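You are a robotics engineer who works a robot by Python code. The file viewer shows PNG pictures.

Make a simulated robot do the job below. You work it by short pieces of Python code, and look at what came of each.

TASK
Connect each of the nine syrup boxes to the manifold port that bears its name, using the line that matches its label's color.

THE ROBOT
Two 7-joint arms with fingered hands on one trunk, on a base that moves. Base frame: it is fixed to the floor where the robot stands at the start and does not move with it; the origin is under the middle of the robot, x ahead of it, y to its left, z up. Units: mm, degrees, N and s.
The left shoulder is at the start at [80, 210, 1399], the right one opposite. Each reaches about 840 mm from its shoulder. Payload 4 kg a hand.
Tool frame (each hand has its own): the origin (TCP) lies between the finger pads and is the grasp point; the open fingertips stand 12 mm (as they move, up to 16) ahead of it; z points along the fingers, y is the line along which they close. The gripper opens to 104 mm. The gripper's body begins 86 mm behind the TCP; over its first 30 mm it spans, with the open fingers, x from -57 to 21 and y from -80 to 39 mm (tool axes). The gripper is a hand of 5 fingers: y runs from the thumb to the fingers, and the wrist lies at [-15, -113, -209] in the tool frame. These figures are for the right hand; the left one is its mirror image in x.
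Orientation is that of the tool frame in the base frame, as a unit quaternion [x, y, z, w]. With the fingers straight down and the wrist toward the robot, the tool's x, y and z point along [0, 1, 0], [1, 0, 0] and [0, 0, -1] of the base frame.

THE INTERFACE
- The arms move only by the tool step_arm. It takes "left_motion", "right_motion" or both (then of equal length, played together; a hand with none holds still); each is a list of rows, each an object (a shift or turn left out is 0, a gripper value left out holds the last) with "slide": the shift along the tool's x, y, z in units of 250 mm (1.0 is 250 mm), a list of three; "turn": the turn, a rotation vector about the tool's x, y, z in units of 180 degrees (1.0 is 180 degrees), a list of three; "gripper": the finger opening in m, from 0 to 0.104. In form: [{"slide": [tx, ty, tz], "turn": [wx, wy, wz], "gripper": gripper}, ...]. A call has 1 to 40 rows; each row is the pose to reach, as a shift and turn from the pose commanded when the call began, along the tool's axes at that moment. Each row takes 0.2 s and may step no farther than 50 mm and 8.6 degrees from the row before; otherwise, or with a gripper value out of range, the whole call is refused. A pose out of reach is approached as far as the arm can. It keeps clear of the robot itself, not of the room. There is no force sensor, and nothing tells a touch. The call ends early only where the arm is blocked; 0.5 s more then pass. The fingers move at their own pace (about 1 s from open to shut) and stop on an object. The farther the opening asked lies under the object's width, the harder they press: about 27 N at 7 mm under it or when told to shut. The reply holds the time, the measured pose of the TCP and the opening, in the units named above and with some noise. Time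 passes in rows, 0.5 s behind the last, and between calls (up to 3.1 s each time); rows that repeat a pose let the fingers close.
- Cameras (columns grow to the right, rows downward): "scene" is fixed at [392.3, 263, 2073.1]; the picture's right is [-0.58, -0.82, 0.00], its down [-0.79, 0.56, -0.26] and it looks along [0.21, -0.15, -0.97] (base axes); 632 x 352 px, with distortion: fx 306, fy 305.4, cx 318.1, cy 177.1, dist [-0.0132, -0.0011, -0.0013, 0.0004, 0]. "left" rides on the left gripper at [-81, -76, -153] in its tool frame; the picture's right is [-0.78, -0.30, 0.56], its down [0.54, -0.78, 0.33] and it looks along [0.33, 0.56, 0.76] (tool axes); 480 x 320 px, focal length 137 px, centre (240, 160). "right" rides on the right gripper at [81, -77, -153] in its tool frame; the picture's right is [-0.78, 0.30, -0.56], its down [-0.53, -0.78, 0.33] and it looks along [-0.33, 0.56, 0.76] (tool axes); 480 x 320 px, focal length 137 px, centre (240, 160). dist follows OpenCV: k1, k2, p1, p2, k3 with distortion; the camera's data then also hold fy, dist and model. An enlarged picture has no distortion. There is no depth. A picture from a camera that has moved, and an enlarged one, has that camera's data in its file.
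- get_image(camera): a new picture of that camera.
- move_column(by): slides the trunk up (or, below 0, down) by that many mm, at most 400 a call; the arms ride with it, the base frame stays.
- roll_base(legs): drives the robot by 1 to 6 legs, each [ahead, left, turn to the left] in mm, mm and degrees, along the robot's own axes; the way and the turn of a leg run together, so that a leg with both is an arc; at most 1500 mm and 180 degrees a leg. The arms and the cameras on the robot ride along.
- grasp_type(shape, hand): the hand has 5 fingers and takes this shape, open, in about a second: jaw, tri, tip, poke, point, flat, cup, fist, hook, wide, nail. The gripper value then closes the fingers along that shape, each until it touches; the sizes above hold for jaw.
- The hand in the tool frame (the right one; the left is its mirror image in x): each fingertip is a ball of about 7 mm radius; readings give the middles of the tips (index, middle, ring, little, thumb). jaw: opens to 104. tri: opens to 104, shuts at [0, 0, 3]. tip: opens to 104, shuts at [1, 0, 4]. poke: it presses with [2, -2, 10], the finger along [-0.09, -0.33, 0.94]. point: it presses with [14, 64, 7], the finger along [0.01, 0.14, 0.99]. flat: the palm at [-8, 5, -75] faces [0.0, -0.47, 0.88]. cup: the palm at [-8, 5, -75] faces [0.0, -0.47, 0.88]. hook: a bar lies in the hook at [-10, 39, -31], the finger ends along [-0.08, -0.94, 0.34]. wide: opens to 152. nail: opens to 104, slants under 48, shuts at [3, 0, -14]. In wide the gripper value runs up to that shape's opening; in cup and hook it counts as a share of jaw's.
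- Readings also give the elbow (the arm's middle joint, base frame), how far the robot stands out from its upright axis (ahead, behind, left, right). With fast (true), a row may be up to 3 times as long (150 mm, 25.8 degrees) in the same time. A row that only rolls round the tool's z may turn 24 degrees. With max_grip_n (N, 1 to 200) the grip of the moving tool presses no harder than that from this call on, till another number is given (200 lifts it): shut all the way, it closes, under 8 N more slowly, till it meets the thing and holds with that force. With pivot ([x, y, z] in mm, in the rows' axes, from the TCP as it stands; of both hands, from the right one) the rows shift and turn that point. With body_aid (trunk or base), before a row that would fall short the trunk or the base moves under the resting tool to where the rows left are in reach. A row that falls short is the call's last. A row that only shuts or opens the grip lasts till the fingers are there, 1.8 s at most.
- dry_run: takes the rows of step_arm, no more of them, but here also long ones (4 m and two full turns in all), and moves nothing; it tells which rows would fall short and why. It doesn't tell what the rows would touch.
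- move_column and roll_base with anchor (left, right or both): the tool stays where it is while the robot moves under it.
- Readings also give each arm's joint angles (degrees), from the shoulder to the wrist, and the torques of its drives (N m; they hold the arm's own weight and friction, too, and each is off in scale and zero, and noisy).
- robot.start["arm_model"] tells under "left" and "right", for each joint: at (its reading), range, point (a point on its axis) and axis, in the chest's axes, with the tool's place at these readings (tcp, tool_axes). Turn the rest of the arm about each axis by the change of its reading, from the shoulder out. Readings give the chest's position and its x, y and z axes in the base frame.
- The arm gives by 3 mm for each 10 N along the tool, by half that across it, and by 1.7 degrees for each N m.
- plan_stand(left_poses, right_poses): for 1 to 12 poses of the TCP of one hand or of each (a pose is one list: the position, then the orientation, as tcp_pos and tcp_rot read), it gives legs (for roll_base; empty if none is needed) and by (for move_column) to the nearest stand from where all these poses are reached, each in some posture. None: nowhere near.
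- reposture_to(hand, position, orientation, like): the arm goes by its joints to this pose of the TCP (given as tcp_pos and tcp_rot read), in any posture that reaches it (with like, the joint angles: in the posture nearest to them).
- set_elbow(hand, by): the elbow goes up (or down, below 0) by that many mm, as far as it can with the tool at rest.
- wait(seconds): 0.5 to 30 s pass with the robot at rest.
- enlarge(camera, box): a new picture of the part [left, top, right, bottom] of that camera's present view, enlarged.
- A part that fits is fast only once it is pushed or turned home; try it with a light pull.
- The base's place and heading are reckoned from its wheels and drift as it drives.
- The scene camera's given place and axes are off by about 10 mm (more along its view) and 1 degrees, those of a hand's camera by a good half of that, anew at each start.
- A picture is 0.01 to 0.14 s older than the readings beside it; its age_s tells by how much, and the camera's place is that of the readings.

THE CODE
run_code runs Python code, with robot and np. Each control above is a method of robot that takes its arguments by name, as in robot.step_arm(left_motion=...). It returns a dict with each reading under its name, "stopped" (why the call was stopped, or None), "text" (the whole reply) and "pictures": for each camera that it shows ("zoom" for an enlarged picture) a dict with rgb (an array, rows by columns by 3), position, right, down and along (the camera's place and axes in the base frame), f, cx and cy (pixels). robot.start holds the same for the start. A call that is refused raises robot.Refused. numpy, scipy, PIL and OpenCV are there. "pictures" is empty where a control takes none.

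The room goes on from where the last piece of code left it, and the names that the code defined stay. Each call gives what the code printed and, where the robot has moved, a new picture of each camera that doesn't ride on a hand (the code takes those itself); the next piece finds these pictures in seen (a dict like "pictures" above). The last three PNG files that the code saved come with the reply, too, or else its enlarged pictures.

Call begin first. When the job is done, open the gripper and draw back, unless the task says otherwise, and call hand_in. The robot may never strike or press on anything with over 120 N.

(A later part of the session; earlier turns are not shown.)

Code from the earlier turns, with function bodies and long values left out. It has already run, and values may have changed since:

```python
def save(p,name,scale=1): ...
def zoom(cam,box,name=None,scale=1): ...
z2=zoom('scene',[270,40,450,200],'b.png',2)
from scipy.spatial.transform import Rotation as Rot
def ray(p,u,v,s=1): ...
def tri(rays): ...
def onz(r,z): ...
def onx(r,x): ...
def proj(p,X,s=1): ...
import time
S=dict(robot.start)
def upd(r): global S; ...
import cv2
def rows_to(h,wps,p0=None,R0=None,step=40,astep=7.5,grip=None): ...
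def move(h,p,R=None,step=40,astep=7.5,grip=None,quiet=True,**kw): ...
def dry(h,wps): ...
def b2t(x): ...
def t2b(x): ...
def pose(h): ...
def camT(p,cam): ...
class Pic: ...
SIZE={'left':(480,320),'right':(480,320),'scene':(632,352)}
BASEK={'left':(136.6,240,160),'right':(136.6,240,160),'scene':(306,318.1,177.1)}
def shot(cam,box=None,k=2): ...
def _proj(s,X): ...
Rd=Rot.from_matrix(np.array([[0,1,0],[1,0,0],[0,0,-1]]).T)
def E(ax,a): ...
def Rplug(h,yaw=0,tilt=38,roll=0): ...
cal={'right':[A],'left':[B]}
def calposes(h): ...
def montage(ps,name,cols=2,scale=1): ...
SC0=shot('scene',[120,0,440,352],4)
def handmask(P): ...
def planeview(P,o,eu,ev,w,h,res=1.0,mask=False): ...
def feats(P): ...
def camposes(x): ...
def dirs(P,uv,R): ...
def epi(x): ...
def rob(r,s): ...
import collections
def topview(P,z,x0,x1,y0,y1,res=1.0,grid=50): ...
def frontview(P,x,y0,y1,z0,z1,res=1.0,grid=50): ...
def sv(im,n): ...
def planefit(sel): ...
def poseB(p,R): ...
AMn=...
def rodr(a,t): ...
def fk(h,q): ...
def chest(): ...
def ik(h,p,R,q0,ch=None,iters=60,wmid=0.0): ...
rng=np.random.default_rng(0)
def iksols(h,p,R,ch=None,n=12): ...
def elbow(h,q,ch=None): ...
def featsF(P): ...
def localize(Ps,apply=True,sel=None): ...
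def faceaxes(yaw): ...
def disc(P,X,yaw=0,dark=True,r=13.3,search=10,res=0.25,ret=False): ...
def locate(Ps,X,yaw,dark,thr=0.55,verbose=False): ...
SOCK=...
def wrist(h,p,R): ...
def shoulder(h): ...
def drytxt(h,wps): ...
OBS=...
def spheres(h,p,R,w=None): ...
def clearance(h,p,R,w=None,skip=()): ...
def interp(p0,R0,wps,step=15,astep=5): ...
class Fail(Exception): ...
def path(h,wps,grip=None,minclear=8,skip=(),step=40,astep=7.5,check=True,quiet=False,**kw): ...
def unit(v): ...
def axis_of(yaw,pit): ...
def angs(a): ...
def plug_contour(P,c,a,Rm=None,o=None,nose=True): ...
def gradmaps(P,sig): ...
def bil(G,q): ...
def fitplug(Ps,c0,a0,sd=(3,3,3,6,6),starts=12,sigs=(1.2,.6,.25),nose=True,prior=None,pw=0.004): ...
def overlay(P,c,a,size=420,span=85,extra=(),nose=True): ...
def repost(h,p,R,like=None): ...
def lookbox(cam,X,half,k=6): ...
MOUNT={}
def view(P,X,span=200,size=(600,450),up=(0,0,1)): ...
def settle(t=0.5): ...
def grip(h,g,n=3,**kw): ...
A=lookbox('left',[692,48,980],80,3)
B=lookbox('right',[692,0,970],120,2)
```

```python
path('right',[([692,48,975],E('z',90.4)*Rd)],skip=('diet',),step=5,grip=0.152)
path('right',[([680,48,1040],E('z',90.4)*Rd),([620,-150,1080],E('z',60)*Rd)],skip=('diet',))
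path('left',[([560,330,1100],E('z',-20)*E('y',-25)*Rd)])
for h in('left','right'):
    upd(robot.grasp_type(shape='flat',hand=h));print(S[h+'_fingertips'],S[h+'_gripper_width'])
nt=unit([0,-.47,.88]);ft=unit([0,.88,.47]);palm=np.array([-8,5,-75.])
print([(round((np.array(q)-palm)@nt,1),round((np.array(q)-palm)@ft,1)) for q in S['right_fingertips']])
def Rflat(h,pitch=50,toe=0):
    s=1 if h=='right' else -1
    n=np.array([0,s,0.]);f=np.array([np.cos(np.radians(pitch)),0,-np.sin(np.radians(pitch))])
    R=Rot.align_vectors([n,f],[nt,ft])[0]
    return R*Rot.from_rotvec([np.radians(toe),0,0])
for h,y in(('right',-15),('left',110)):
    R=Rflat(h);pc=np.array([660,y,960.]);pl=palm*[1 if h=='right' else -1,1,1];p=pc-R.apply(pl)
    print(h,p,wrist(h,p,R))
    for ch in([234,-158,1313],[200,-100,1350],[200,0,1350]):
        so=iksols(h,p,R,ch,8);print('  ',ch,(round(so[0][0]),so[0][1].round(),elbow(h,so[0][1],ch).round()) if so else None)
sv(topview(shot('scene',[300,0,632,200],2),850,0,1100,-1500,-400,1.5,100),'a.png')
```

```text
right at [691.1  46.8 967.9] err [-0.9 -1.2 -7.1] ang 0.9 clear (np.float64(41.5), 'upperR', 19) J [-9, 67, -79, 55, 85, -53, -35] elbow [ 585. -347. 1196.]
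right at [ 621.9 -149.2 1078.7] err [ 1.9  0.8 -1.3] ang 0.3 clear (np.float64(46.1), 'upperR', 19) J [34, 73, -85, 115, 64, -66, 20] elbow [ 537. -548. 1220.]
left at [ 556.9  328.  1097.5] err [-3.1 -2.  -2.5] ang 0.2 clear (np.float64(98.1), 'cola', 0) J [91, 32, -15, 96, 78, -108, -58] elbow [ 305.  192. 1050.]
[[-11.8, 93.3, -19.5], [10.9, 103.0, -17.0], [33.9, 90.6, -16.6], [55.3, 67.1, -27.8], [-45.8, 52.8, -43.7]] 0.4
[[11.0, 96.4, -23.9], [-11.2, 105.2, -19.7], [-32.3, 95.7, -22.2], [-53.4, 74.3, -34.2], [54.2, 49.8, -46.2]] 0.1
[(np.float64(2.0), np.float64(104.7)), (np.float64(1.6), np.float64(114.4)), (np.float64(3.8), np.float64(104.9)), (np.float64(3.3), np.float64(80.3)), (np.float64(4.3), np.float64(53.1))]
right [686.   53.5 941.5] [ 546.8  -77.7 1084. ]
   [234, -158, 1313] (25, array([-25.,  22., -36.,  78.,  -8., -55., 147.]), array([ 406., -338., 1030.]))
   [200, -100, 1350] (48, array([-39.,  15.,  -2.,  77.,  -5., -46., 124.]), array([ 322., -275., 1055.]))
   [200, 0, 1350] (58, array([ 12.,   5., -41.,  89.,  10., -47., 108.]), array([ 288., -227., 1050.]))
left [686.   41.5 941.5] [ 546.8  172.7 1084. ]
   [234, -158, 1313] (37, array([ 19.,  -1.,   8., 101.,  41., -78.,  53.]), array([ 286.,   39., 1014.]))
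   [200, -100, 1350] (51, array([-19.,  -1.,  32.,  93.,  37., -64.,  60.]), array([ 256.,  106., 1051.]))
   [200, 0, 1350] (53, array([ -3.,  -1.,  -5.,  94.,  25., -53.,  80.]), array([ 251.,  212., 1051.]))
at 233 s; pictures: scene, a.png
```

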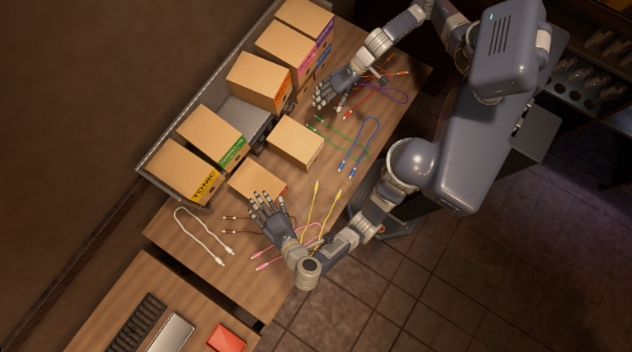

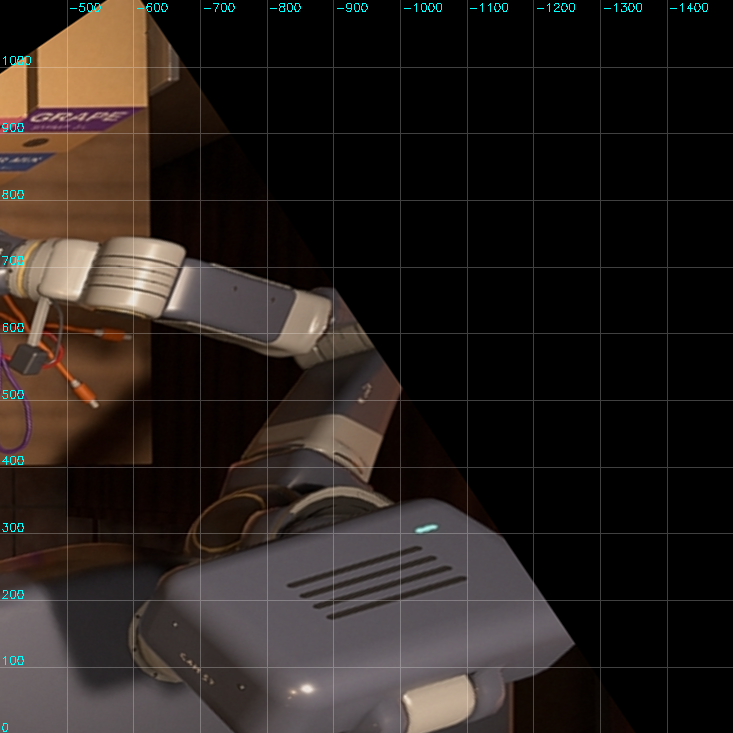

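```python
def oldpic(p,cam,s=2):
    a_,b_=camT(p,cam);return Pic(None,p['f']*s,p['cx']*s,p['cy']*s,a_,b_,cam)
Z2=oldpic(z2,'scene')
for uv in [(900,215),(965,250),(1000,228),(1264,350)]: print(onz(Z2.ray(*uv),0))
def flatpose(h,xc,yface,zc,pitch=65,gap=0):
    s=1 if h=='right' else -1
    R=Rflat(h,pitch)
    tips=np.array(S[h+'_fingertips']) if False else np.array([[11.4,95,-21.7],[-11,104,-18.4],[-33,93,-19.4],[-54,71,-31],[50,51,-45]])*[s,1,1]
    c=tips.mean(0)+7*nt
    return np.array([xc,yface-s*gap,zc])-R.apply(c),R
for ch,(xc,yc) in [([234,-158,1313],(695,48)),([234,-158,1360],(695,48)),([234,-250,1360],(735,-525)),([234,-250,1313],(735,-525)),([234,-158,1360],(735,-525)),([234,-200,1360],(695,48)),([234,-200,1360],(735,-525))]:
    for h,dy in(('right',-62.5),('left',62.5)):
        p,R=flatpose(h,xc,yc+dy,920)
        so=iksols(h,p,R,ch,8);print(ch,yc,h,wrist(h,p,R).round(),(round(so[0][0]),so[0][1].round(),elbow(h,so[0][1],ch).round()) if so else None)
```

```text
[  407.  -1099.1     0. ]
[  281.  -1102.7     0. ]
[  250.7 -1173.9     0. ]
[ -228.7 -1220.      0. ]
[234, -158, 1313] 48 right [ 579.  -90. 1151.] (39, array([-40.,  25.,  -8.,  84.,   3., -75., 133.]), array([ 398., -299., 1034.]))
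[234, -158, 1313] 48 left [ 579.  186. 1151.] (25, array([  82.,   73., -113.,  103.,   84.,  -41.,  103.]), array([ 334.,  340., 1234.]))
[234, -158, 1360] 48 right [ 579.  -90. 1151.] (38, array([-38.,  23., -12.,  78.,   3., -66., 134.]), array([ 391., -312., 1076.]))
[234, -158, 1360] 48 left [ 579.  186. 1151.] (26, array([ 68.,   9., -46.,  98.,  38., -89.,  67.]), array([ 310.,   85., 1062.]))
[234, -250, 1360] -525 right [ 619. -663. 1151.] (33, array([ 74.,  29., -59.,  83.,  55., -82.,  69.]), array([ 332., -595., 1092.]))
[234, -250, 1360] -525 left [ 619. -387. 1151.] (46, array([-61.,  39.,  25.,  57., -10., -59., 124.]), array([ 388., -198., 1116.]))
[234, -250, 1313] -525 right [ 619. -663. 1151.] (26, array([  81.,   71., -105.,   89.,   96.,  -49.,   85.]), array([ 338., -746., 1221.]))
[234, -250, 1313] -525 left [ 619. -387. 1151.] (41, array([-51.,  39.,   4.,  63.,  -2., -67., 131.]), array([ 421., -177., 1069.]))
[234, -158, 1360] -525 right [ 619. -663. 1151.] (22, array([ 58.,  31., -23.,  69.,  46., -93.,  51.]), array([ 379., -491., 1094.]))
[234, -158, 1360] -525 left [ 619. -387. 1151.] (25, array([-56.,  55.,   5.,  27.,  -9., -48., 140.]), array([ 440., -146., 1174.]))
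[234, -200, 1360] 48 right [ 579.  -90. 1151.] (37, array([-70.,  31.,  31.,  70., -11., -63., 124.]), array([ 351., -277., 1094.]))
[234, -200, 1360] 48 left [ 579.  186. 1151.] (19, array([ 34.,  10.,  -0.,  93.,  34., -96.,  57.]), array([ 339.,   28., 1062.]))
[234, -200, 1360] -525 right [ 619. -663. 1151.] (31, array([ 72.,  32., -52.,  76.,  57., -84.,  62.]), array([ 342., -557., 1099.]))
[234, -200, 1360] -525 left [ 619. -387. 1151.] (33, array([-50.,  46.,  -4.,  43.,  -1., -54., 139.]), array([ 441., -145., 1137.]))
at 233 s; pictures: none, as the robot has not moved
```

```python
upd(robot.move_column(by=20))
_sph=spheres
def spheres(h,p,R,w=None):
    if S[h+'_shape']!='flat': return _sph(h,p,R,w)
    L=np.array([(11,95,-22,7),(-11,104,-18,7),(-33,93,-19,7),(-54,71,-31,7),(50,51,-45,7),(8,62,-41,10),(-11,65,-40,10),(-30,60,-41,10),(-48,48,-46,10),(35,20,-68,13),(5,30,-70,14),(-40,25,-72,14),(-15,5,-92,20),(-15,-18,-103,30),(-15,-50,-126,40),(-15,-75,-160,45),(-15,-113,-209,58),(81,-77,-153,27),(40,-72,-160,12)],float)
    if h=='left': L[:,0]*=-1
    return np.array(p)+R.apply(L[:,:3]),L[:,3]
GZ=917
pr,Rr=flatpose('right',695,-14.5,GZ,gap=18);pl,Rl=flatpose('left',695,110.5,GZ,gap=18)
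print(pr,pl,clearance('right',pr,Rr),clearance('left',pl,Rl))
path('right',[(pr+[-40,-120,130],Rr),(pr+[-10,-20,60],Rr),(pr,Rr)])
path('left',[(pl+[-40,60,160],Rl),(pl+[0,0,120],Rl),(pl,Rl)])
A=shot('left',None,1);B=shot('right',None,1);Cc=lookbox('scene',[695,48,950],80,4)
montage([A,B],'a.png',2,1.3);Cc.save('b.png')
```

```text
[676.2  23.4 974.7] [676.2  72.6 974.7] (np.float64(14.8), 'diet', 8) (np.float64(14.8), 'diet', 8)
right at [677.1  21.6 974.5] err [ 1.  -1.8 -0.2] ang 0.2 clear (np.float64(14.8), 'diet', 8) J [-1, 36, -67, 85, 20, -67, 155] elbow [ 479. -389. 1088.]
left at [675.6  70.7 974.8] err [-0.6 -1.9  0.1] ang 0.1 clear (np.float64(14.8), 'diet', 8) J [90, 22, -75, 100, 51, -86, 76] elbow [ 294.  156. 1053.]
at 244 s; pictures: scene, a.png, b.png
```

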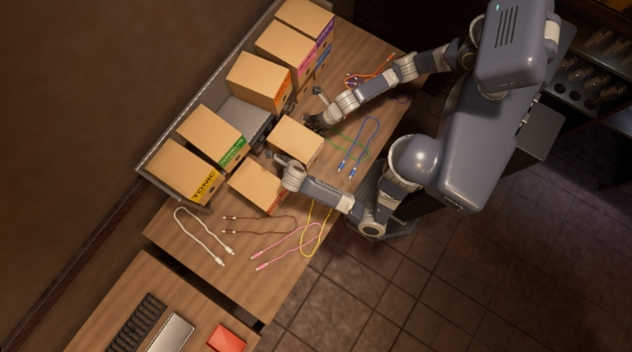

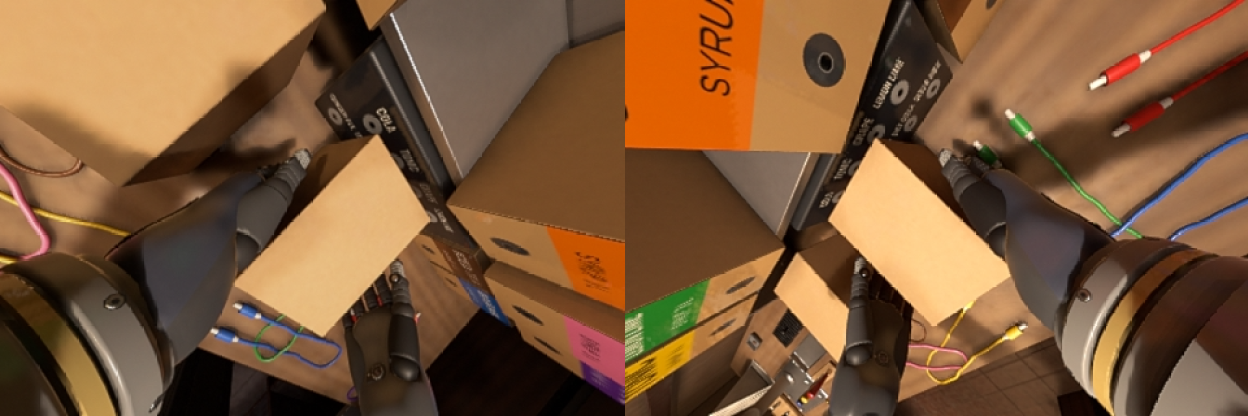

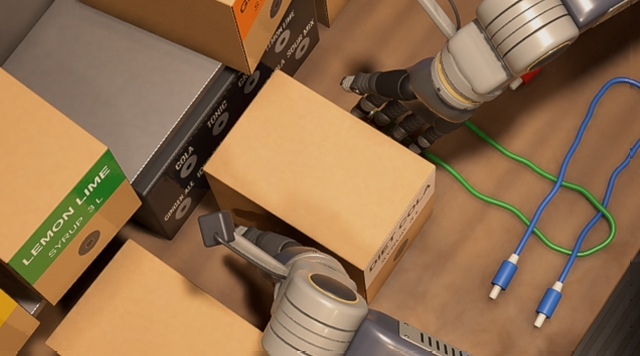

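```python
def rel(d,n=None,step=10,hold=0,smooth=False,**kw):
    """d: {hand: shift in the table frame}"""
    if n is None: n=int(max(1,np.ceil(max(np.linalg.norm(v) for v in d.values())/step)))
    fr=np.arange(1,n+1)/n
    if smooth: fr=(1-np.cos(np.pi*fr))/2
    a={}
    for h,v in d.items():
        t=pose(h)[1].inv().apply(np.array(v,float))/250
        a[h+'_motion']=[{'slide':(t*f).tolist()} for f in list(fr)+[1.]*hold]
    return upd(robot.step_arm(**a,**kw))
def jac(h,X=None):
    c,Rc=chest();p,R,P,Ax=fk(h,S[h+'_joint angles']);P=c+P@Rc.T;Ax=Ax@Rc.T
    X=c+Rc@p if X is None else np.array(X)
    return np.r_[np.cross(Ax,X-P).T/1000,Ax.T]
def tq(h): return np.array(S[h+'_joint torques'])
def force(h,t0,X=None):
    J=jac(h,X)[:3];return np.linalg.lstsq(J.T,tq(h)-t0,rcond=None)[0]
def tipsT(h): p,R=pose(h);return p+R.apply(np.array(S[h+'_fingertips']))
rel({'left':[0,-10,0],'right':[0,10,0]},step=5)
T0={h:tq(h) for h in('left','right')}
tot=10
for d in (4,4,4,4):
    rel({'left':[0,-d,0],'right':[0,d,0]},step=3,hold=1);tot+=d
    print(tot,[(h,pose(h)[0],tipsT(h)[:,1],force(h,T0[h],tipsT(h).mean(0))) for h in('left','right')])
```

```text
14 [('left', array([675.9,  58.2, 976.7]), array([119.4, 125. , 125.7, 127.1, 126.4]), array([-0.7, -1.2,  0.2])), ('right', array([676.8,  37.1, 974.8]), array([-29.3, -29.8, -29. , -30.2, -30.3]), array([ 0.4, -0.7,  0.5]))]
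18 [('left', array([674.4,  52.3, 977. ]), array([115.2, 119.1, 119.7, 121.1, 120.5]), array([-1.6, -1.1,  0.8])), ('right', array([677. ,  41.7, 974.4]), array([-24.8, -25.2, -24.5, -25.7, -25.8]), array([1.3, 0.2, 0.3]))]
22 [('left', array([675.8,  49.9, 977.5]), array([114.9, 116.9, 117.4, 118.7, 118.3]), array([ 0.3, -2. , -0.7])), ('right', array([676.1,  45.2, 974.7]), array([-22.6, -21.7, -22.2, -22.1, -24.1]), array([1.3, 1.6, 0.2]))]
26 [('left', array([675.4,  47.1, 976.4]), array([114.4, 115.7, 114.9, 116.1, 116.6]), array([-0.7, -5.2,  0.4])), ('right', array([676.8,  46.8, 973.9]), array([-21.3, -20.8, -21.1, -21.9, -22.8]), array([ 2.6,  6. , -0.1]))]
at 249 s; pictures: scene
```

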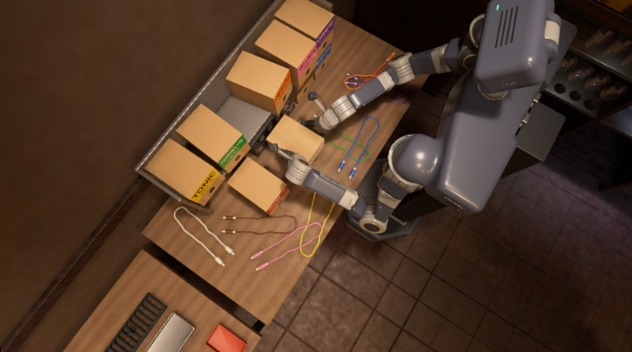

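```python
def rep():
    for h,R_ in(('left',Rl),('right',Rr)):
        print('  ',h,pose(h)[0],'rot',np.degrees((pose(h)[1]*R_.inv()).as_rotvec()),'tips y',tipsT(h)[:,1],'z',tipsT(h)[:,2].mean().round(1),'F',force(h,T0[h],tipsT(h).mean(0)))
for d in (4,4,4,4,4):
    rel({'left':[0,-d,0],'right':[0,d,0]},step=3,hold=1);tot+=d
    print(tot);rep()
    if abs(force('right',T0['right'],tipsT('right').mean(0))[1])>30: break
A=lookbox('left',[695,110,950],120,2);B=lookbox('right',[695,-15,950],120,2);montage([A,B],'a.png',2,1.3)
```

```text
30
   left [676.6  46.3 978.3] rot [0.4 0.2 0.9] tips y [115.9 115.3 114.2 114.6 116.4] z 918.8 F [  0.6 -11.    0.1]
   right [678.7  47.3 974.2] rot [-0.6  0.1 -1.1] tips y [-21.2 -23.1 -21.9 -22.  -22.4] z 914.8 F [ 2.  10.5 -1.1]
34
   left [676.8  46.5 978.9] rot [ 0.7 -0.1  1.4] tips y [115.4 116.3 116.2 114.5 117. ] z 919.7 F [  2.9 -16.8  -1. ]
   right [679.3  47.4 973.8] rot [-1.1  0.1 -1.7] tips y [-24.  -21.5 -21.6 -21.5 -22.7] z 914.6 F [ 1.9 17.4 -2. ]
38
   left [677.3  45.7 977.2] rot [ 1.1 -0.   1.6] tips y [116.1 115.3 114.2 113.7 116.4] z 918.0 F [  1.2 -22.1  -0.9]
   right [678.5  48.1 972.6] rot [-1.3  0.4 -1.8] tips y [-23.6 -21.5 -21.6 -20.9 -22.8] z 914.0 F [ 3.8 23.7 -3.9]
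42
   left [675.2  44.4 977.1] rot [ 1.2 -0.1  2.1] tips y [115.2 115.  117.5 112.2 115.4] z 918.4 F [  2.  -27.4  -2.2]
   right [680.1  48.5 972.1] rot [-1.5  0.2 -2.6] tips y [-23.9 -21.7 -21.3 -20.3 -22.9] z 913.5 F [ 4.7 29.9 -3.3]
46
   left [676.7  43.2 978.4] rot [ 1.5 -0.1  2.8] tips y [113.8 114.5 114.  112.4 114.8] z 919.8 F [  2.2 -32.9  -1.9]
   right [680.8  48.4 973. ] rot [-1.9  0.4 -2.7] tips y [-24.5 -22.4 -21.4 -19.6 -22.1] z 914.8 F [ 6.  39.3 -6.3]
at 255 s; pictures: scene, a.png
```

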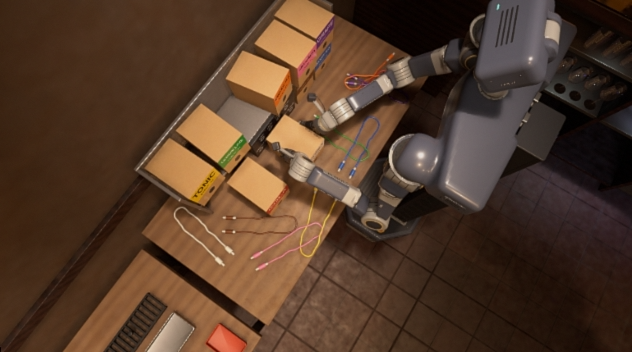

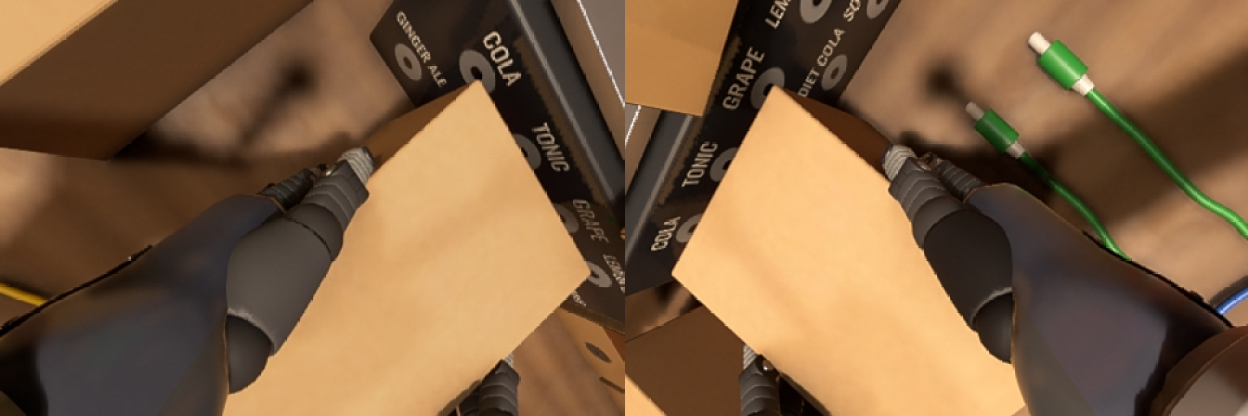

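```python
RC={'left':Rl,'right':Rr}
def relrows(h,vs,R=None):
    R=pose(h)[1] if R is None else R
    return [{'slide':(R.inv().apply(np.array(v,float))/250).tolist()} for v in vs]
def ramp(v,n,hold=0):
    fr=(1-np.cos(np.pi*np.arange(1,n+1)/n))/2
    return [np.array(v,float)*f for f in list(fr)+[1.]*hold]
def both(v,n,dryrun=False):
    a={h+'_motion':relrows(h,ramp(v,n,1),RC[h]) for h in RC}
    return robot.dry_run(**a)['text'] if dryrun else upd(robot.step_arm(**a))
T1={h:tq(h) for h in RC}
both([0,0,15],8);rep()
print([force(h,T1[h],tipsT(h).mean(0)) for h in RC])
A2=lookbox('left',[695,110,965],120,2);settle(3);rep();A3=lookbox('left',[695,110,965],120,2)
Cc=lookbox('scene',[695,48,950],60,6)
montage([A2,A3],'a.png',2,1.3);sv(frontview(Cc,603,-50,150,830,1020,0.4,20),'b.png')
```

```text
left [677.4  48.4 986.7] rot [1.1 1.2 2.7] tips y [120.  118.6 118.6 117.8 119.7] z 926.4 F [  7.3 -38.6   8.4]
   right [679.8  52.8 979.1] rot [-1.2  1.5 -2.2] tips y [-19.  -18.2 -16.1 -15.7 -18.2] z 918.9 F [ 4.3 36.  11.3]
[array([ 5.3, -5.2, 11.2]), array([-1.2, -3.3, 17. ])]
   left [677.4  48.  986.6] rot [2.  0.9 2.4] tips y [119.3 118.  118.2 116.  119.4] z 927.4 F [  7.1 -38.2   7. ]
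   right [679.6  53.  978.7] rot [-1.4  1.2 -2. ] tips y [-19.  -17.3 -16.3 -14.5 -18. ] z 918.5 F [ 3.5 34.3 11.6]
at 260 s; pictures: scene, a.png, b.png
```

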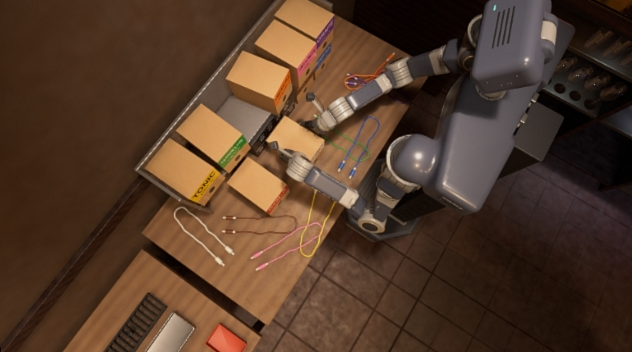

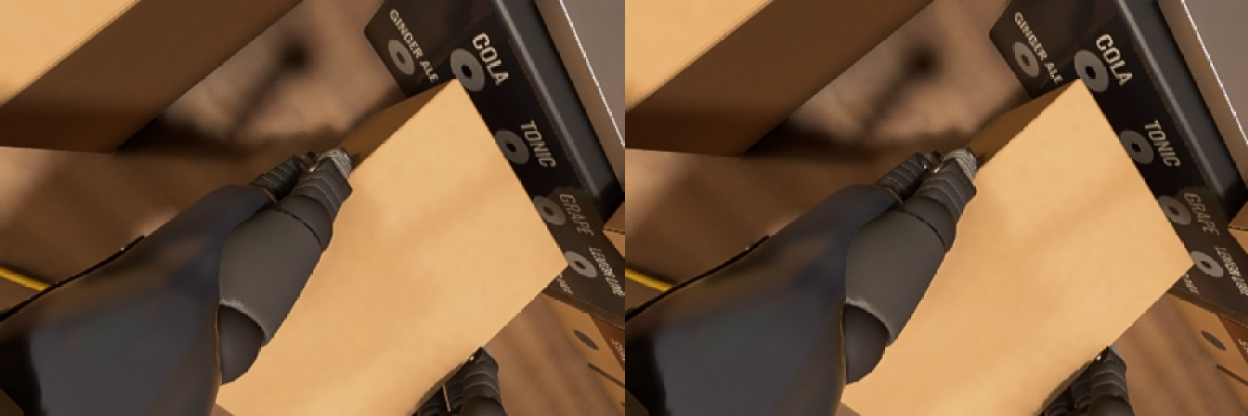

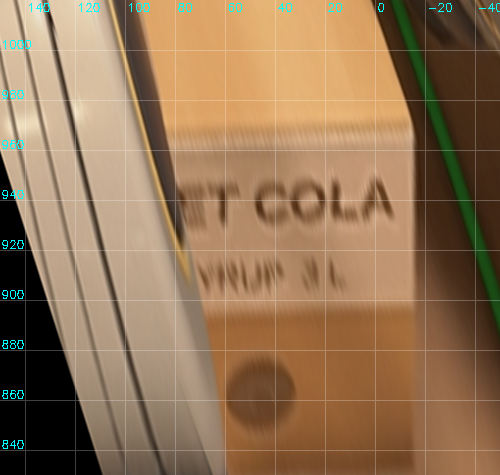

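```python
both([-8,0,36],10);rep()
print(both([0,-577,0],30,True).split('\n')[0])
def boxcheck():
    A2=lookbox('left',tipsT('left').mean(0)+[0,-30,40],120,2);B2=lookbox('right',tipsT('right').mean(0)+[0,30,40],120,2);montage([A2,B2],'a.png',2,1.2)
boxcheck()
print(S['left_joint angles'],S['right_joint angles'])
```

```text
left [ 670.1   44.6 1022.3] rot [2.6 0.6 1.4] tips y [116.6 117.1 115.7 113.7 114. ] z 965.0 F [  8.4 -33.5   7.8]
   right [ 671.6   55.9 1013.7] rot [-3.2  0.5 -0.6] tips y [-16.9 -17.9 -17.3 -15.8 -13.2] z 957.0 F [ 2.6 29.8 13. ]
every row is in reach
[85.4, 23.5, -73.3, 111.6, 47.7, -92.0, 89.4] [-12.6, 42.0, -59.3, 83.9, 20.2, -77.1, 158.9]
at 263 s; pictures: scene, a.png
```

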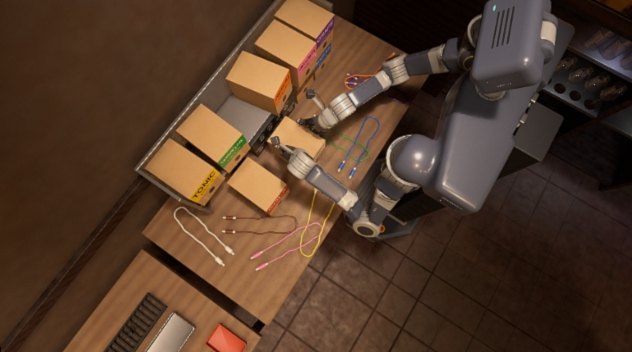

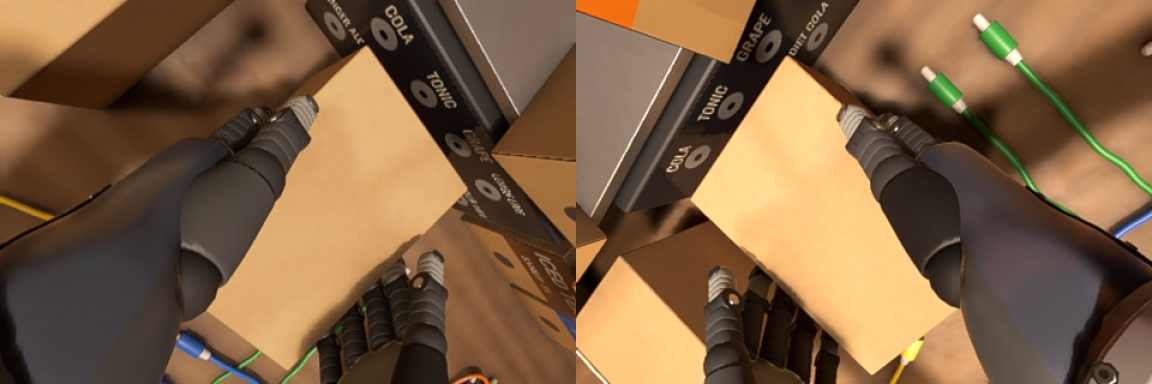

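```python
A2=shot('left',None,2);B2=shot('right',None,2)
def blend(a,b): return cv2.addWeighted(a,.5,b,.5,0)
ims=[blend(topview(A2,z,560,840,-60,160,0.7,20),topview(B2,z,560,840,-60,160,0.7,20)) for z in(982,990,1000,1015)]
montage(ims,'a.png',4)
montage([A2,B2],'b.png',2,0.7)
```

```text
at 263 s; pictures: a.png, b.png
```

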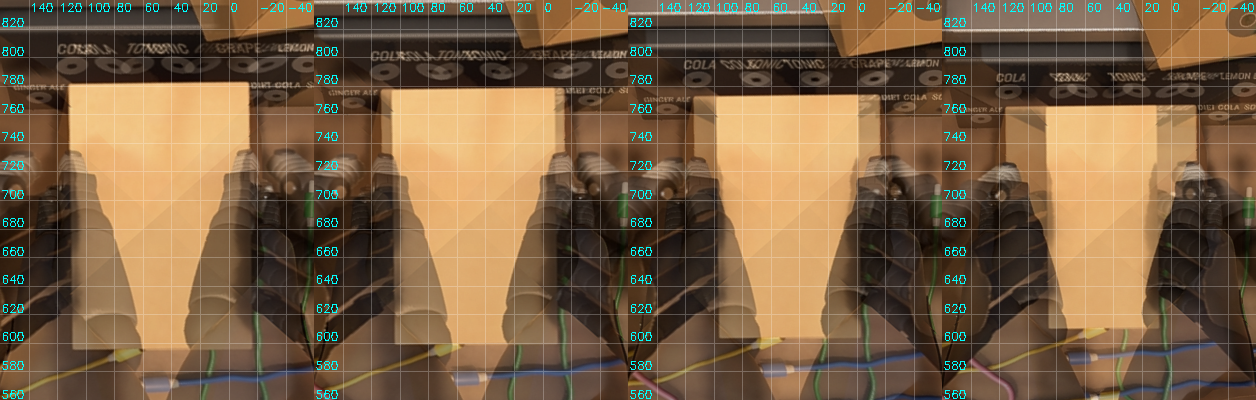

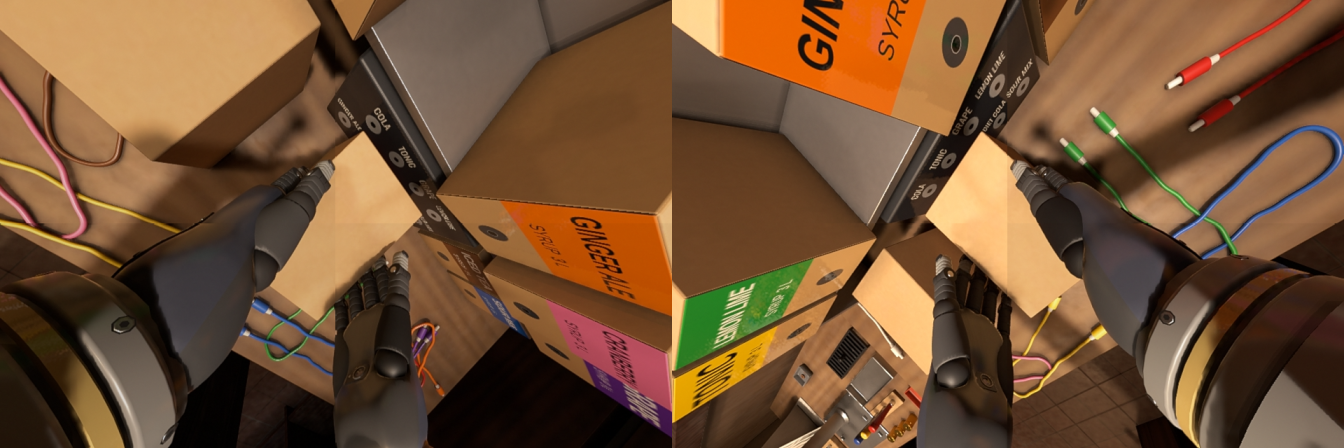

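```python
a={h+'_motion':relrows(h,ramp([0,s*42,0],8,1),RC[h]) for h,s in(('left',1),('right',-1))}
upd(robot.step_arm(**a));rep()
OBS['diet']=([596,-13,850],[783,114,982])
p,R=pose('left');path('left',[(p+[0,0,110],R),([560,330,1130],E('z',-20)*E('y',-25)*Rd)],minclear=3)
p,R=pose('right');path('right',[(p+[-10,-30,60],R),([600,-330,1030],E('z',30)*E('y',-10)*Rd)],minclear=3)
for h in('left','right'): upd(robot.grasp_type(shape='tip',hand=h))
path('right',[([600,-500,950],E('z',30)*E('y',-10)*Rd)],grip=0.036)
A=lookbox('right',[600,-400,855],120,4);sv(topview(A,855,400,750,-620,-170,0.4,50),'a.png')
B=lookbox('scene',[500,-80,855],53,6);sv(topview(B,855,400,600,-280,60,0.4,50),'b.png')
```

```text
left [ 668.    66.1 1027.8] rot [-0.3 -0.1 -0.2] tips y [132.3 131.9 132.5 133.7 133.7] z 967.2 F [-0.6  0.7  0. ]
   right [ 667.8   26.1 1025.8] rot [0.  0.1 0. ] tips y [-41.4 -42.1 -40.1 -40.5 -41.6] z 965.8 F [ 1.1  0.2 -0.5]
left at [ 556.9  330.1 1130.6] err [-3.1  0.1  0.6] ang 0.3 clear (np.float64(5.2), 'diet', 2) J [98, 35, -25, 96, 82, -104, -55] elbow [ 282.  203. 1076.]
right at [ 599.4 -329.4 1031.7] err [-0.6  0.6  1.7] ang 0.3 clear (np.float64(20.1), 'diet', 2) J [87, 73, -121, 132, 30, -39, 38] elbow [ 308. -662. 1259.]
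right at [ 601.8 -498.1  948.7] err [ 1.8  1.9 -1.3] ang 0.5 clear (np.float64(85.7), 'table', 1) J [88, 93, -143, 104, 38, 11, 31] elbow [ 309. -671. 1367.]
at 278 s; pictures: scene, a.png, b.png
```

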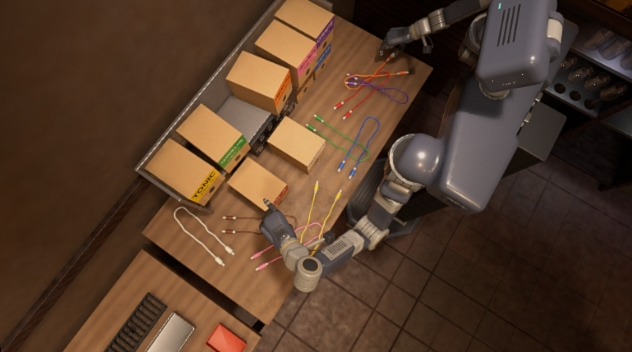

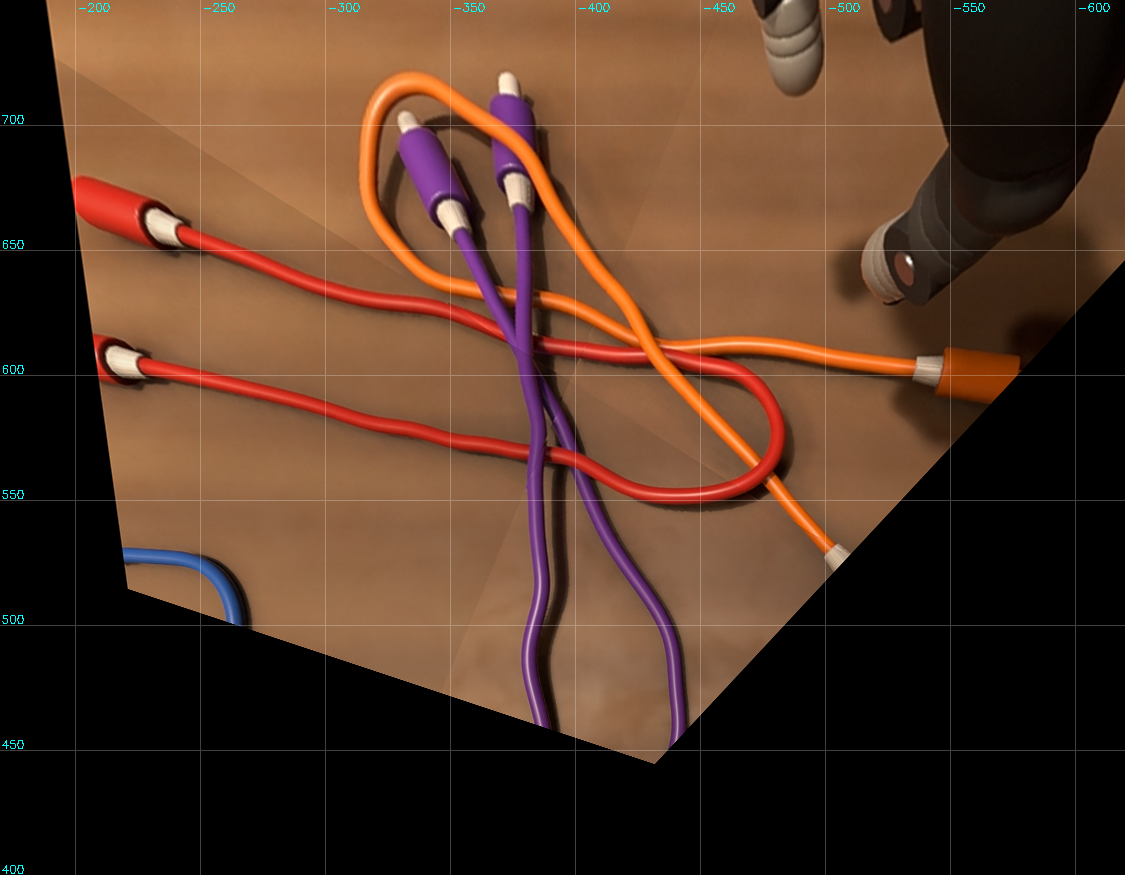

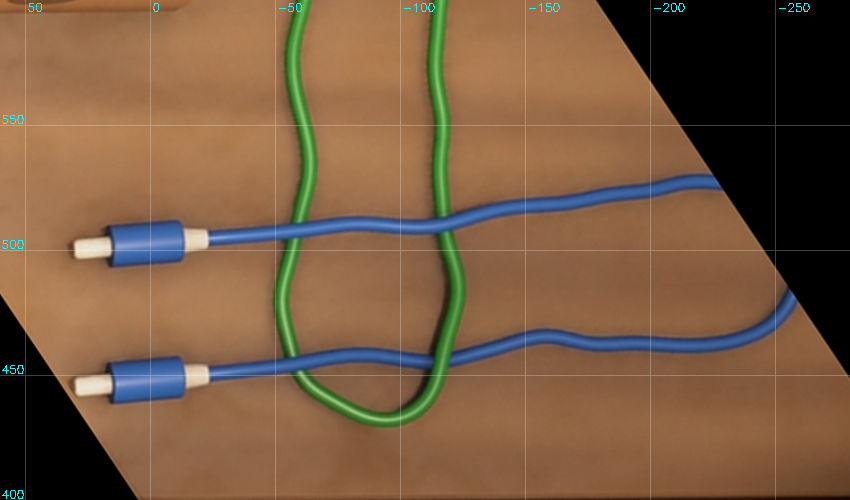

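```python
def natural(h,p,R,n=16,ch=None,show=False):
    c=chest()[0] if ch is None else np.array(ch);s=1 if h=='left' else -1
    best=[]
    for m_,q in iksols(h,p,R,ch,n):
        e=elbow(h,q,ch)-c
        sc=min(m_,35)-0.25*max(0,200-s*e[1])*(e[0]<260)-0.05*max(0,e[2]+150)-0.1*max(0,abs(q[2])-80)-30*(q[5]>0)-0.3*max(0,1000-(e[2]+c[2]))
        best.append((sc,m_,q,e+c))
    best.sort(key=lambda a:-a[0])
    if show:
        for b in best[:4]: print('   ',round(b[0]),round(b[1]),b[2].round(),b[3].round())
    return best[0][2] if best else None
path('right',[([600,-400,1080],E('z',40)*E('y',-10)*Rd)])
p=[560,-150,1060];R=Rplug('right',90,25)
q=natural('right',p,R,show=True)
repost('right',p,R,q)
def grasp_pose(h,c,a,tilt=38,back=3,up=1.5):
    yaw=angs(a)[0];R=Rplug(h,yaw,tilt)
    ah=axis_of(yaw,0)
    return np.array(c)-ah*back+[0,0,up]-R.apply([0,0,3.8]),R
pg,Rg=grasp_pose('right',[502.5,2.6,858],axis_of(95.8,0));print(pg,clearance('right',pg,Rg,34))
path('right',[(pg+[0,0,30],Rg)],grip=0.034)
print(drytxt('right',[(pg,Rg)]))
```

```text
right at [ 602.  -400.5 1080.4] err [ 2.  -0.5  0.4] ang 0.4 clear (np.float64(96.4), 'table', 1) J [92, 104, -116, 126, -68, 16, 149] elbow [ 283. -661. 1416.]
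    14 14 [  9.  -4. -50. 133. -10. -87.  44.] [ 274. -382. 1034.]
    14 14 [ 13.  -5. -53. 133. -10. -87.  43.] [ 273. -380. 1034.]
    14 14 [ -0.  -4. -41. 133. -10. -87.  45.] [ 278. -386. 1033.]
    14 14 [ 26.  -7. -65. 133. -11. -86.  41.] [ 263. -368. 1035.]
right at [ 560.2 -149.8 1058.6] J [11, -6, -51, 134, -10, -87, 43] elbow [ 268. -381. 1035.]
[503.   -2.7 862.5] (np.float64(2.3), 'table', 0)
right at [505.9  -2.1 895.4] err [2.9 0.6 2.9] ang 0.4 clear (np.float64(32.3), 'table', 0) J [8, -20, -56, 97, -20, -35, 56] elbow [ 196. -370. 1056.]
every row is in reach
at 288 s; pictures: scene
```

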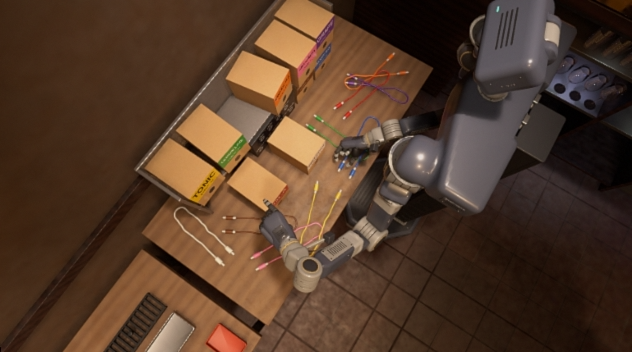

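```python
def fine(h,p,R=None,tol=0.7,n=4,verbose=False,gain=1.0):
    p=np.array(p,float)
    for it in range(n):
        p0,R0=pose(h);Rt=R0 if R is None else R
        e=p-p0;a=np.degrees((R0.inv()*Rt).magnitude())
        if verbose: print('  fine',e,'%.2f'%a)
        if np.linalg.norm(e)<tol and a<0.5: break
        rows=rows_to(h,[(p0+e*gain,Rt)],step=10,astep=4);upd(robot.step_arm(**{h+'_motion':rows+rows[-1:]}))
    return p-pose(h)[0]
print(fine('right',pg+[0,0,30],Rg,verbose=True))
A=lookbox('right',[502.5,2.6,858],40);B=lookbox('left',[502.5,2.6,858],40)
print(A.pos0-(pose('right')[0]+pose('right')[1].apply([81,-77,-153])))
c,a,s=fitplug([A,B],[502.5,2.6,858],axis_of(95.8,0),sd=(3,3,2,5,2));print(c,angs(a),s)
montage([overlay(A,c,a,extra=[tipsT('right')[[0,4]]]),overlay(B,c,a,span=140,extra=[tipsT('right')])],'a.png',2)
```

```text
fine [-2.9 -0.6 -2.9] 0.35
  fine [ 1.3  0.5 -0.1] 0.51
  fine [0.6 0.7 0.7] 0.61
  fine [0.4 0.8 0.3] 0.45
[ 0.4 -2.1  0.2]
[ 0.8 -0.8 -0.5]
[504.9   2.2 856.2] [95.5 -2. ] 0.3855798897666256
at 291 s; pictures: scene, a.png
```

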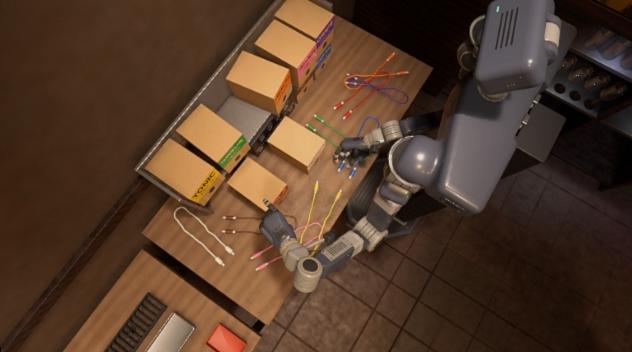

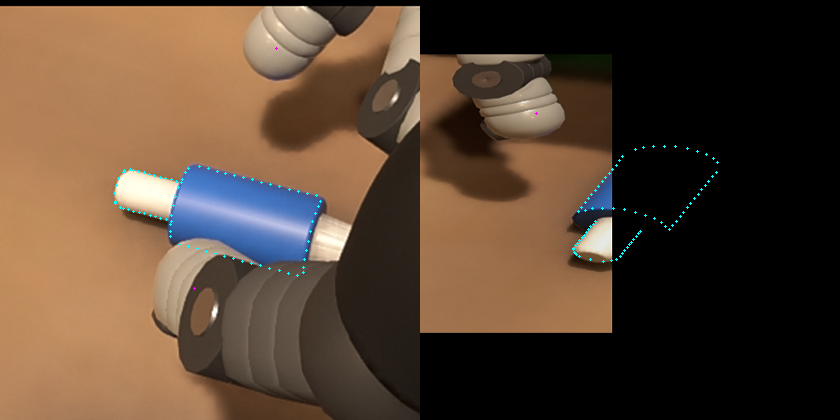

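```python
MOUNT['left']=(np.array([-81,-76.4,-153.3]),MOUNT['left'][1]);MOUNT['right']=(np.array([80.6,-77,-153.]),MOUNT['right'][1])
def other(h): return 'left' if h=='right' else 'right'
def armspheres(h,p,R,el,w=None):
    C,r=spheres(h,p,R,w);wr=wrist(h,p,R);sh=shoulder(h)
    ex=[wr+(el-wr)*t for t in(.2,.4,.6,.8,1)]+[el+(sh-el)*t for t in(.25,.5)]
    return np.vstack([C,ex]),np.r_[r,[48,48,50,55,62,58,58]]
def obsclear(C,r):
    return min((np.linalg.norm(np.maximum(0,np.maximum(np.array(lo)-C,C-np.array(hi))),axis=1)-r).min() for lo,hi in OBS.values())
def pairclear(A_,B_):
    return (np.linalg.norm(A_[0][:,None]-B_[0][None],axis=2)-A_[1][:,None]-B_[1][None]).min()
def los(o,X,sph,margin=2):
    t=np.linspace(0,1,40)[:,None];L=np.linalg.norm(X-o);Q=o+(X-o)*t*(1-6/L)
    d=(np.linalg.norm(Q[:,None]-sph[0][None],axis=2)-sph[1][None]).min()
    for k in('cola','diet'):
        lo,hi=OBS[k];d=min(d,np.linalg.norm(np.maximum(0,np.maximum(np.array(lo)-Q,Q-np.array(hi))),axis=1).min()-3)
    return d>margin
def plan_observer(h,X,a,works,n=2500,dist=(190,380),show=True,w=16):
    """h observes the plug nose at X (axis a) while the other hand stands at the poses in works"""
    X=np.array(X,float);o_=other(h);qo=S[o_+'_joint angles'];W=[]
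    for p,R in works:
        q,ok=ik(o_,p,R,qo);W.append(armspheres(o_,p,R,elbow(o_,q),w))
    oc=works[0][0]+works[0][1].apply(MOUNT[o_][0]);d0=unit(X-oc)
    p0,R0=pose(h);q0=np.array(S[h+'_joint angles']);s=1 if h=='left' else -1
    cands=[]
    for k in range(n):
        az=rng.uniform(35,140);el=rng.uniform(5,60);D=rng.uniform(*dist)
        yw=angs(a)[0]
        d=axis_of(rng.uniform(-180,180),el)
        ca=d@a
        if ca>0.0 or ca<-0.8: continue
        cpos=X+d*D
        if cpos[0]>775 or cpos[2]<890: continue
        ang=np.degrees(np.arccos(abs(d@d0)))
        if ang<32 or not los(cpos,X,W[0]): continue
        u=rng.uniform(255,420);v=rng.uniform(45,215)
        if v>170 and u<290: continue
        dc=unit([s*(u-240)/136.6,(v-160)/136.6,1])
        Rn=Rot.align_vectors([-d],[dc])[0]
        for ro in rng.uniform(0,360,5):
            Rc=Rot.from_rotvec(-d*np.radians(ro))*Rn;R=Rc*MOUNT[h][1].inv();p=cpos-R.apply(MOUNT[h][0])
            wd=np.linalg.norm(wrist(h,p,R)-shoulder(h))
            if not 270<wd<570: continue
            turn=np.degrees((R0.inv()*R).magnitude())
            if turn>110: continue
            sc=min(ang,75)*1.0-0.07*D-0.12*turn-15*max(0,-ca-.5)
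            cands.append((sc,p,R,ang,D,cpos))
    cands.sort(key=lambda c:-c[0]);out=[]
    for sc,p,R,ang,D,cpos in cands:
        C,r=spheres(h,p,R)
        if obsclear(C,r)<35 or min(pairclear((C,r),w_) for w_ in W)<40: continue
        q,ok=ik(h,p,R,q0,iters=30);rg=AMn[h]['rg']
        if not ok or np.minimum(q-rg[:,0],rg[:,1]-q).min()<10: continue
        sp=armspheres(h,p,R,elbow(h,q))
        if obsclear(*sp)<30 or min(pairclear(sp,w_) for w_ in W)<35: continue
        out.append((p,R))
        if show: print('  obs',p.round(),'cam',cpos.round(),'ang %.0f D %.0f'%(ang,D),q.round())
        if len(out)>=3: break
    return out
t=time.time()
ob=plan_observer('left',np.array([500,24,858.]),axis_of(96,0),[(pg,Rg),(pg+[0,0,80],Rg)]);print(time.time()-t)
Xs=SOCK['sour'][0];Rs=Rplug('right',0.6,38,0)
ob2=plan_observer('left',Xs-[10,0,0],axis_of(0,0),[(Xs-[40,0,0],Rs),(Xs-[17,0,0],Rs)]);print(time.time()-t)
```

```text
4.206040382385254
5.3807268142700195
at 291 s; pictures: none, as the robot has not moved
```

```python
def plan_observer(h,X,a,works,n=4000,dist=(190,420),show=True,w=16,minang=30,camin=-0.8,camax=0.3,nout=3):
    X=np.array(X,float);o_=other(h);qo=S[o_+'_joint angles'];W=[];cnt=collections.Counter()
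    for p,R in works:
        q,ok=ik(o_,p,R,qo);W.append(armspheres(o_,p,R,elbow(o_,q),w))
    oc=works[0][0]+works[0][1].apply(MOUNT[o_][0]);d0=unit(X-oc)
    p0,R0=pose(h);q0=np.array(S[h+'_joint angles']);s=1 if h=='left' else -1;sh=shoulder(h)
    cands=[];Mi=MOUNT[h][1].inv();wl=np.array([15*s,-113.4,-209.3])
    for k in range(n):
        D=rng.uniform(*dist);d=axis_of(rng.uniform(-180,180),rng.uniform(5,65));ca=d@a
        if ca>camax or ca<camin: continue
        cpos=X+d*D
        if (cpos[0]>765 and cpos[2]<1190) or cpos[2]<890: continue
        ang=np.degrees(np.arccos(abs(d@d0)))
        if ang<minang: cnt['ang']+=1;continue
        if not los(cpos,X,W[0]): cnt['los']+=1;continue
        u=rng.uniform(255,430);v=rng.uniform(40,260)
        if v>170 and u<290: continue
        dc=unit([s*(u-240)/136.6,(v-160)/136.6,1])
        Rn=Rot.align_vectors([-d],[dc])[0]
        Rs_=Rot.from_rotvec(-d[None]*np.radians(rng.uniform(0,30)+np.arange(0,360,30))[:,None])*Rn*Mi
        ps=cpos-Rs_.apply(MOUNT[h][0]);wd=np.linalg.norm(ps+Rs_.apply(wl)-sh,axis=1);turn=np.degrees((R0.inv()*Rs_).magnitude())
        for i in range(12):
            if not 270<wd[i]<580: cnt['reach']+=1;continue
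            if turn[i]>125: cnt['turn']+=1;continue
            cands.append((min(ang,70)*1.0-0.07*D-0.12*turn[i]-15*max(0,-ca-.5),ps[i],Rs_[i],ang,D,cpos))
    cands.sort(key=lambda c:-c[0]);out=[];nik=0
    for sc,p,R,ang,D,cpos in cands:
        C,r=spheres(h,p,R)
        if obsclear(C,r)<30: cnt['obs']+=1;continue
        if min(pairclear((C,r),w_) for w_ in W)<35: cnt['hand']+=1;continue
        q,ok=ik(h,p,R,q0,iters=25);rg=AMn[h]['rg'];nik+=1
        if nik>250: break
        if not ok or np.minimum(q-rg[:,0],rg[:,1]-q).min()<8: cnt['ik']+=1;continue
        sp=armspheres(h,p,R,elbow(h,q))
        if obsclear(*sp)<30 or min(pairclear(sp,w_) for w_ in W)<30: cnt['arm']+=1;continue
        out.append((p,R))
        if show: print('  obs',p.round(),'cam',cpos.round(),'ang %.0f D %.0f'%(ang,D),q.round())
        if len(out)>=nout: break
    if not out: print(cnt)
    return out
t=time.time()
ob=plan_observer('left',np.array([500,24,858.]),axis_of(96,0),[(pg,Rg),(pg+[0,0,80],Rg)],camax=0.8);print(time.time()-t)
ob2=plan_observer('left',Xs-[10,0,0],axis_of(0,0),[(Xs-[40,0,0],Rs),(Xs-[17,0,0],Rs)]);print(time.time()-t)
Rs=Rplug('right',0.6,38,25);print(wrist('right',Xs,Rs)-Xs)
ob2=plan_observer('left',Xs-[10,0,0],axis_of(0,0),[(Xs-[40,0,0],Rs),(Xs-[17,0,0],Rs)]);print(time.time()-t)
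```

```text
Counter({'turn': 5339, 'reach': 3758, 'obs': 1549, 'los': 744, 'ang': 533, 'ik': 249, 'hand': 46, 'arm': 1})
9.09404706954956
  obs [ 794. -363. 1186.] cam [ 640. -466. 1229.] ang 42 D 408 [-38.  73. -53.  48. -13. -90.  35.]
  obs [ 771. -293. 1192.] cam [ 652. -440. 1199.] ang 40 D 370 [ -44.   76.  -52.   36.  -19. -106.   22.]
  obs [ 766. -303. 1196.] cam [ 634. -439. 1185.] ang 41 D 365 [ -48.   79.  -55.   27.  -16. -104.    9.]
11.773476123809814
[-141.1   35.5  189. ]
  obs [ 679. -128.  945.] cam [ 605.  -99. 1116.] ang 43 D 389 [ 52.  25. -76.  95.  48. -63.   1.]
  obs [ 672. -138.  910.] cam [ 648. -153. 1098.] ang 39 D 324 [ 30.  31. -65.  84.  41. -76.  20.]
  obs [ 745. -163. 1151.] cam [ 592.  -72. 1086.] ang 49 D 396 [  93.  -13. -100.  113.   50.  -52. -133.]
13.97736382484436
at 291 s; pictures: none, as the robot has not moved
```

```python
c,a,s=fitplug([A],[502.5,2.6,858],axis_of(95.8,0),sd=(3,3,.01,5,.01));print(c,angs(a),s)
pg,Rg=grasp_pose('right',c,a)
move('right',pg+[0,0,10],Rg,step=10);print(fine('right',pg+[0,0,8],Rg,tol=1.2,n=2))
T0r=tq('right')
move('right',pg,Rg,step=5);print(pose('right')[0]-pg,tipsT('right'),force('right',T0r))
A1=lookbox('right',c,40)
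print(grip('right',0.022),grip('right',0.0,4),np.array(S['right_fingertips'])[[0,4]],tipsT('right')[[0,4]])
A2=lookbox('right',c,40)
rel({'right':[0,0,25]},step=8,hold=1)
p,R=pose('right');A3=lookbox('right',p,40)
print(S['right_gripper_width'],np.array(S['right_fingertips'])[[0,4]])
montage([overlay(A1,c,a),overlay(A2,c,a),overlay(A3,c+[0,0,25],a)],'a.png',3)
```

```text
[504.2   1.4 858. ] [96.1 -0. ] 0.484226128117468
[-1.8  0.9  0.7]
[-1.2  1.7 -1.5] [[527.1   2.5 857.8]
 [502.6 -39.1 892.3]
 [503.2 -56.7 888.8]
 [502.9 -69.9 887.3]
 [478.8  -2.9 859.1]] [0.  0.2 0.1]
20.1 8.2 [[  0.8  11.1   3.7]
 [ -0.7 -12.4   3.1]] [[514.2   1.9 858.6]
 [491.   -2.3 858.1]]
8.1 [[  0.8  11.1   3.7]
 [ -0.7 -12.4   3.1]]
at 299 s; pictures: scene, a.png
```

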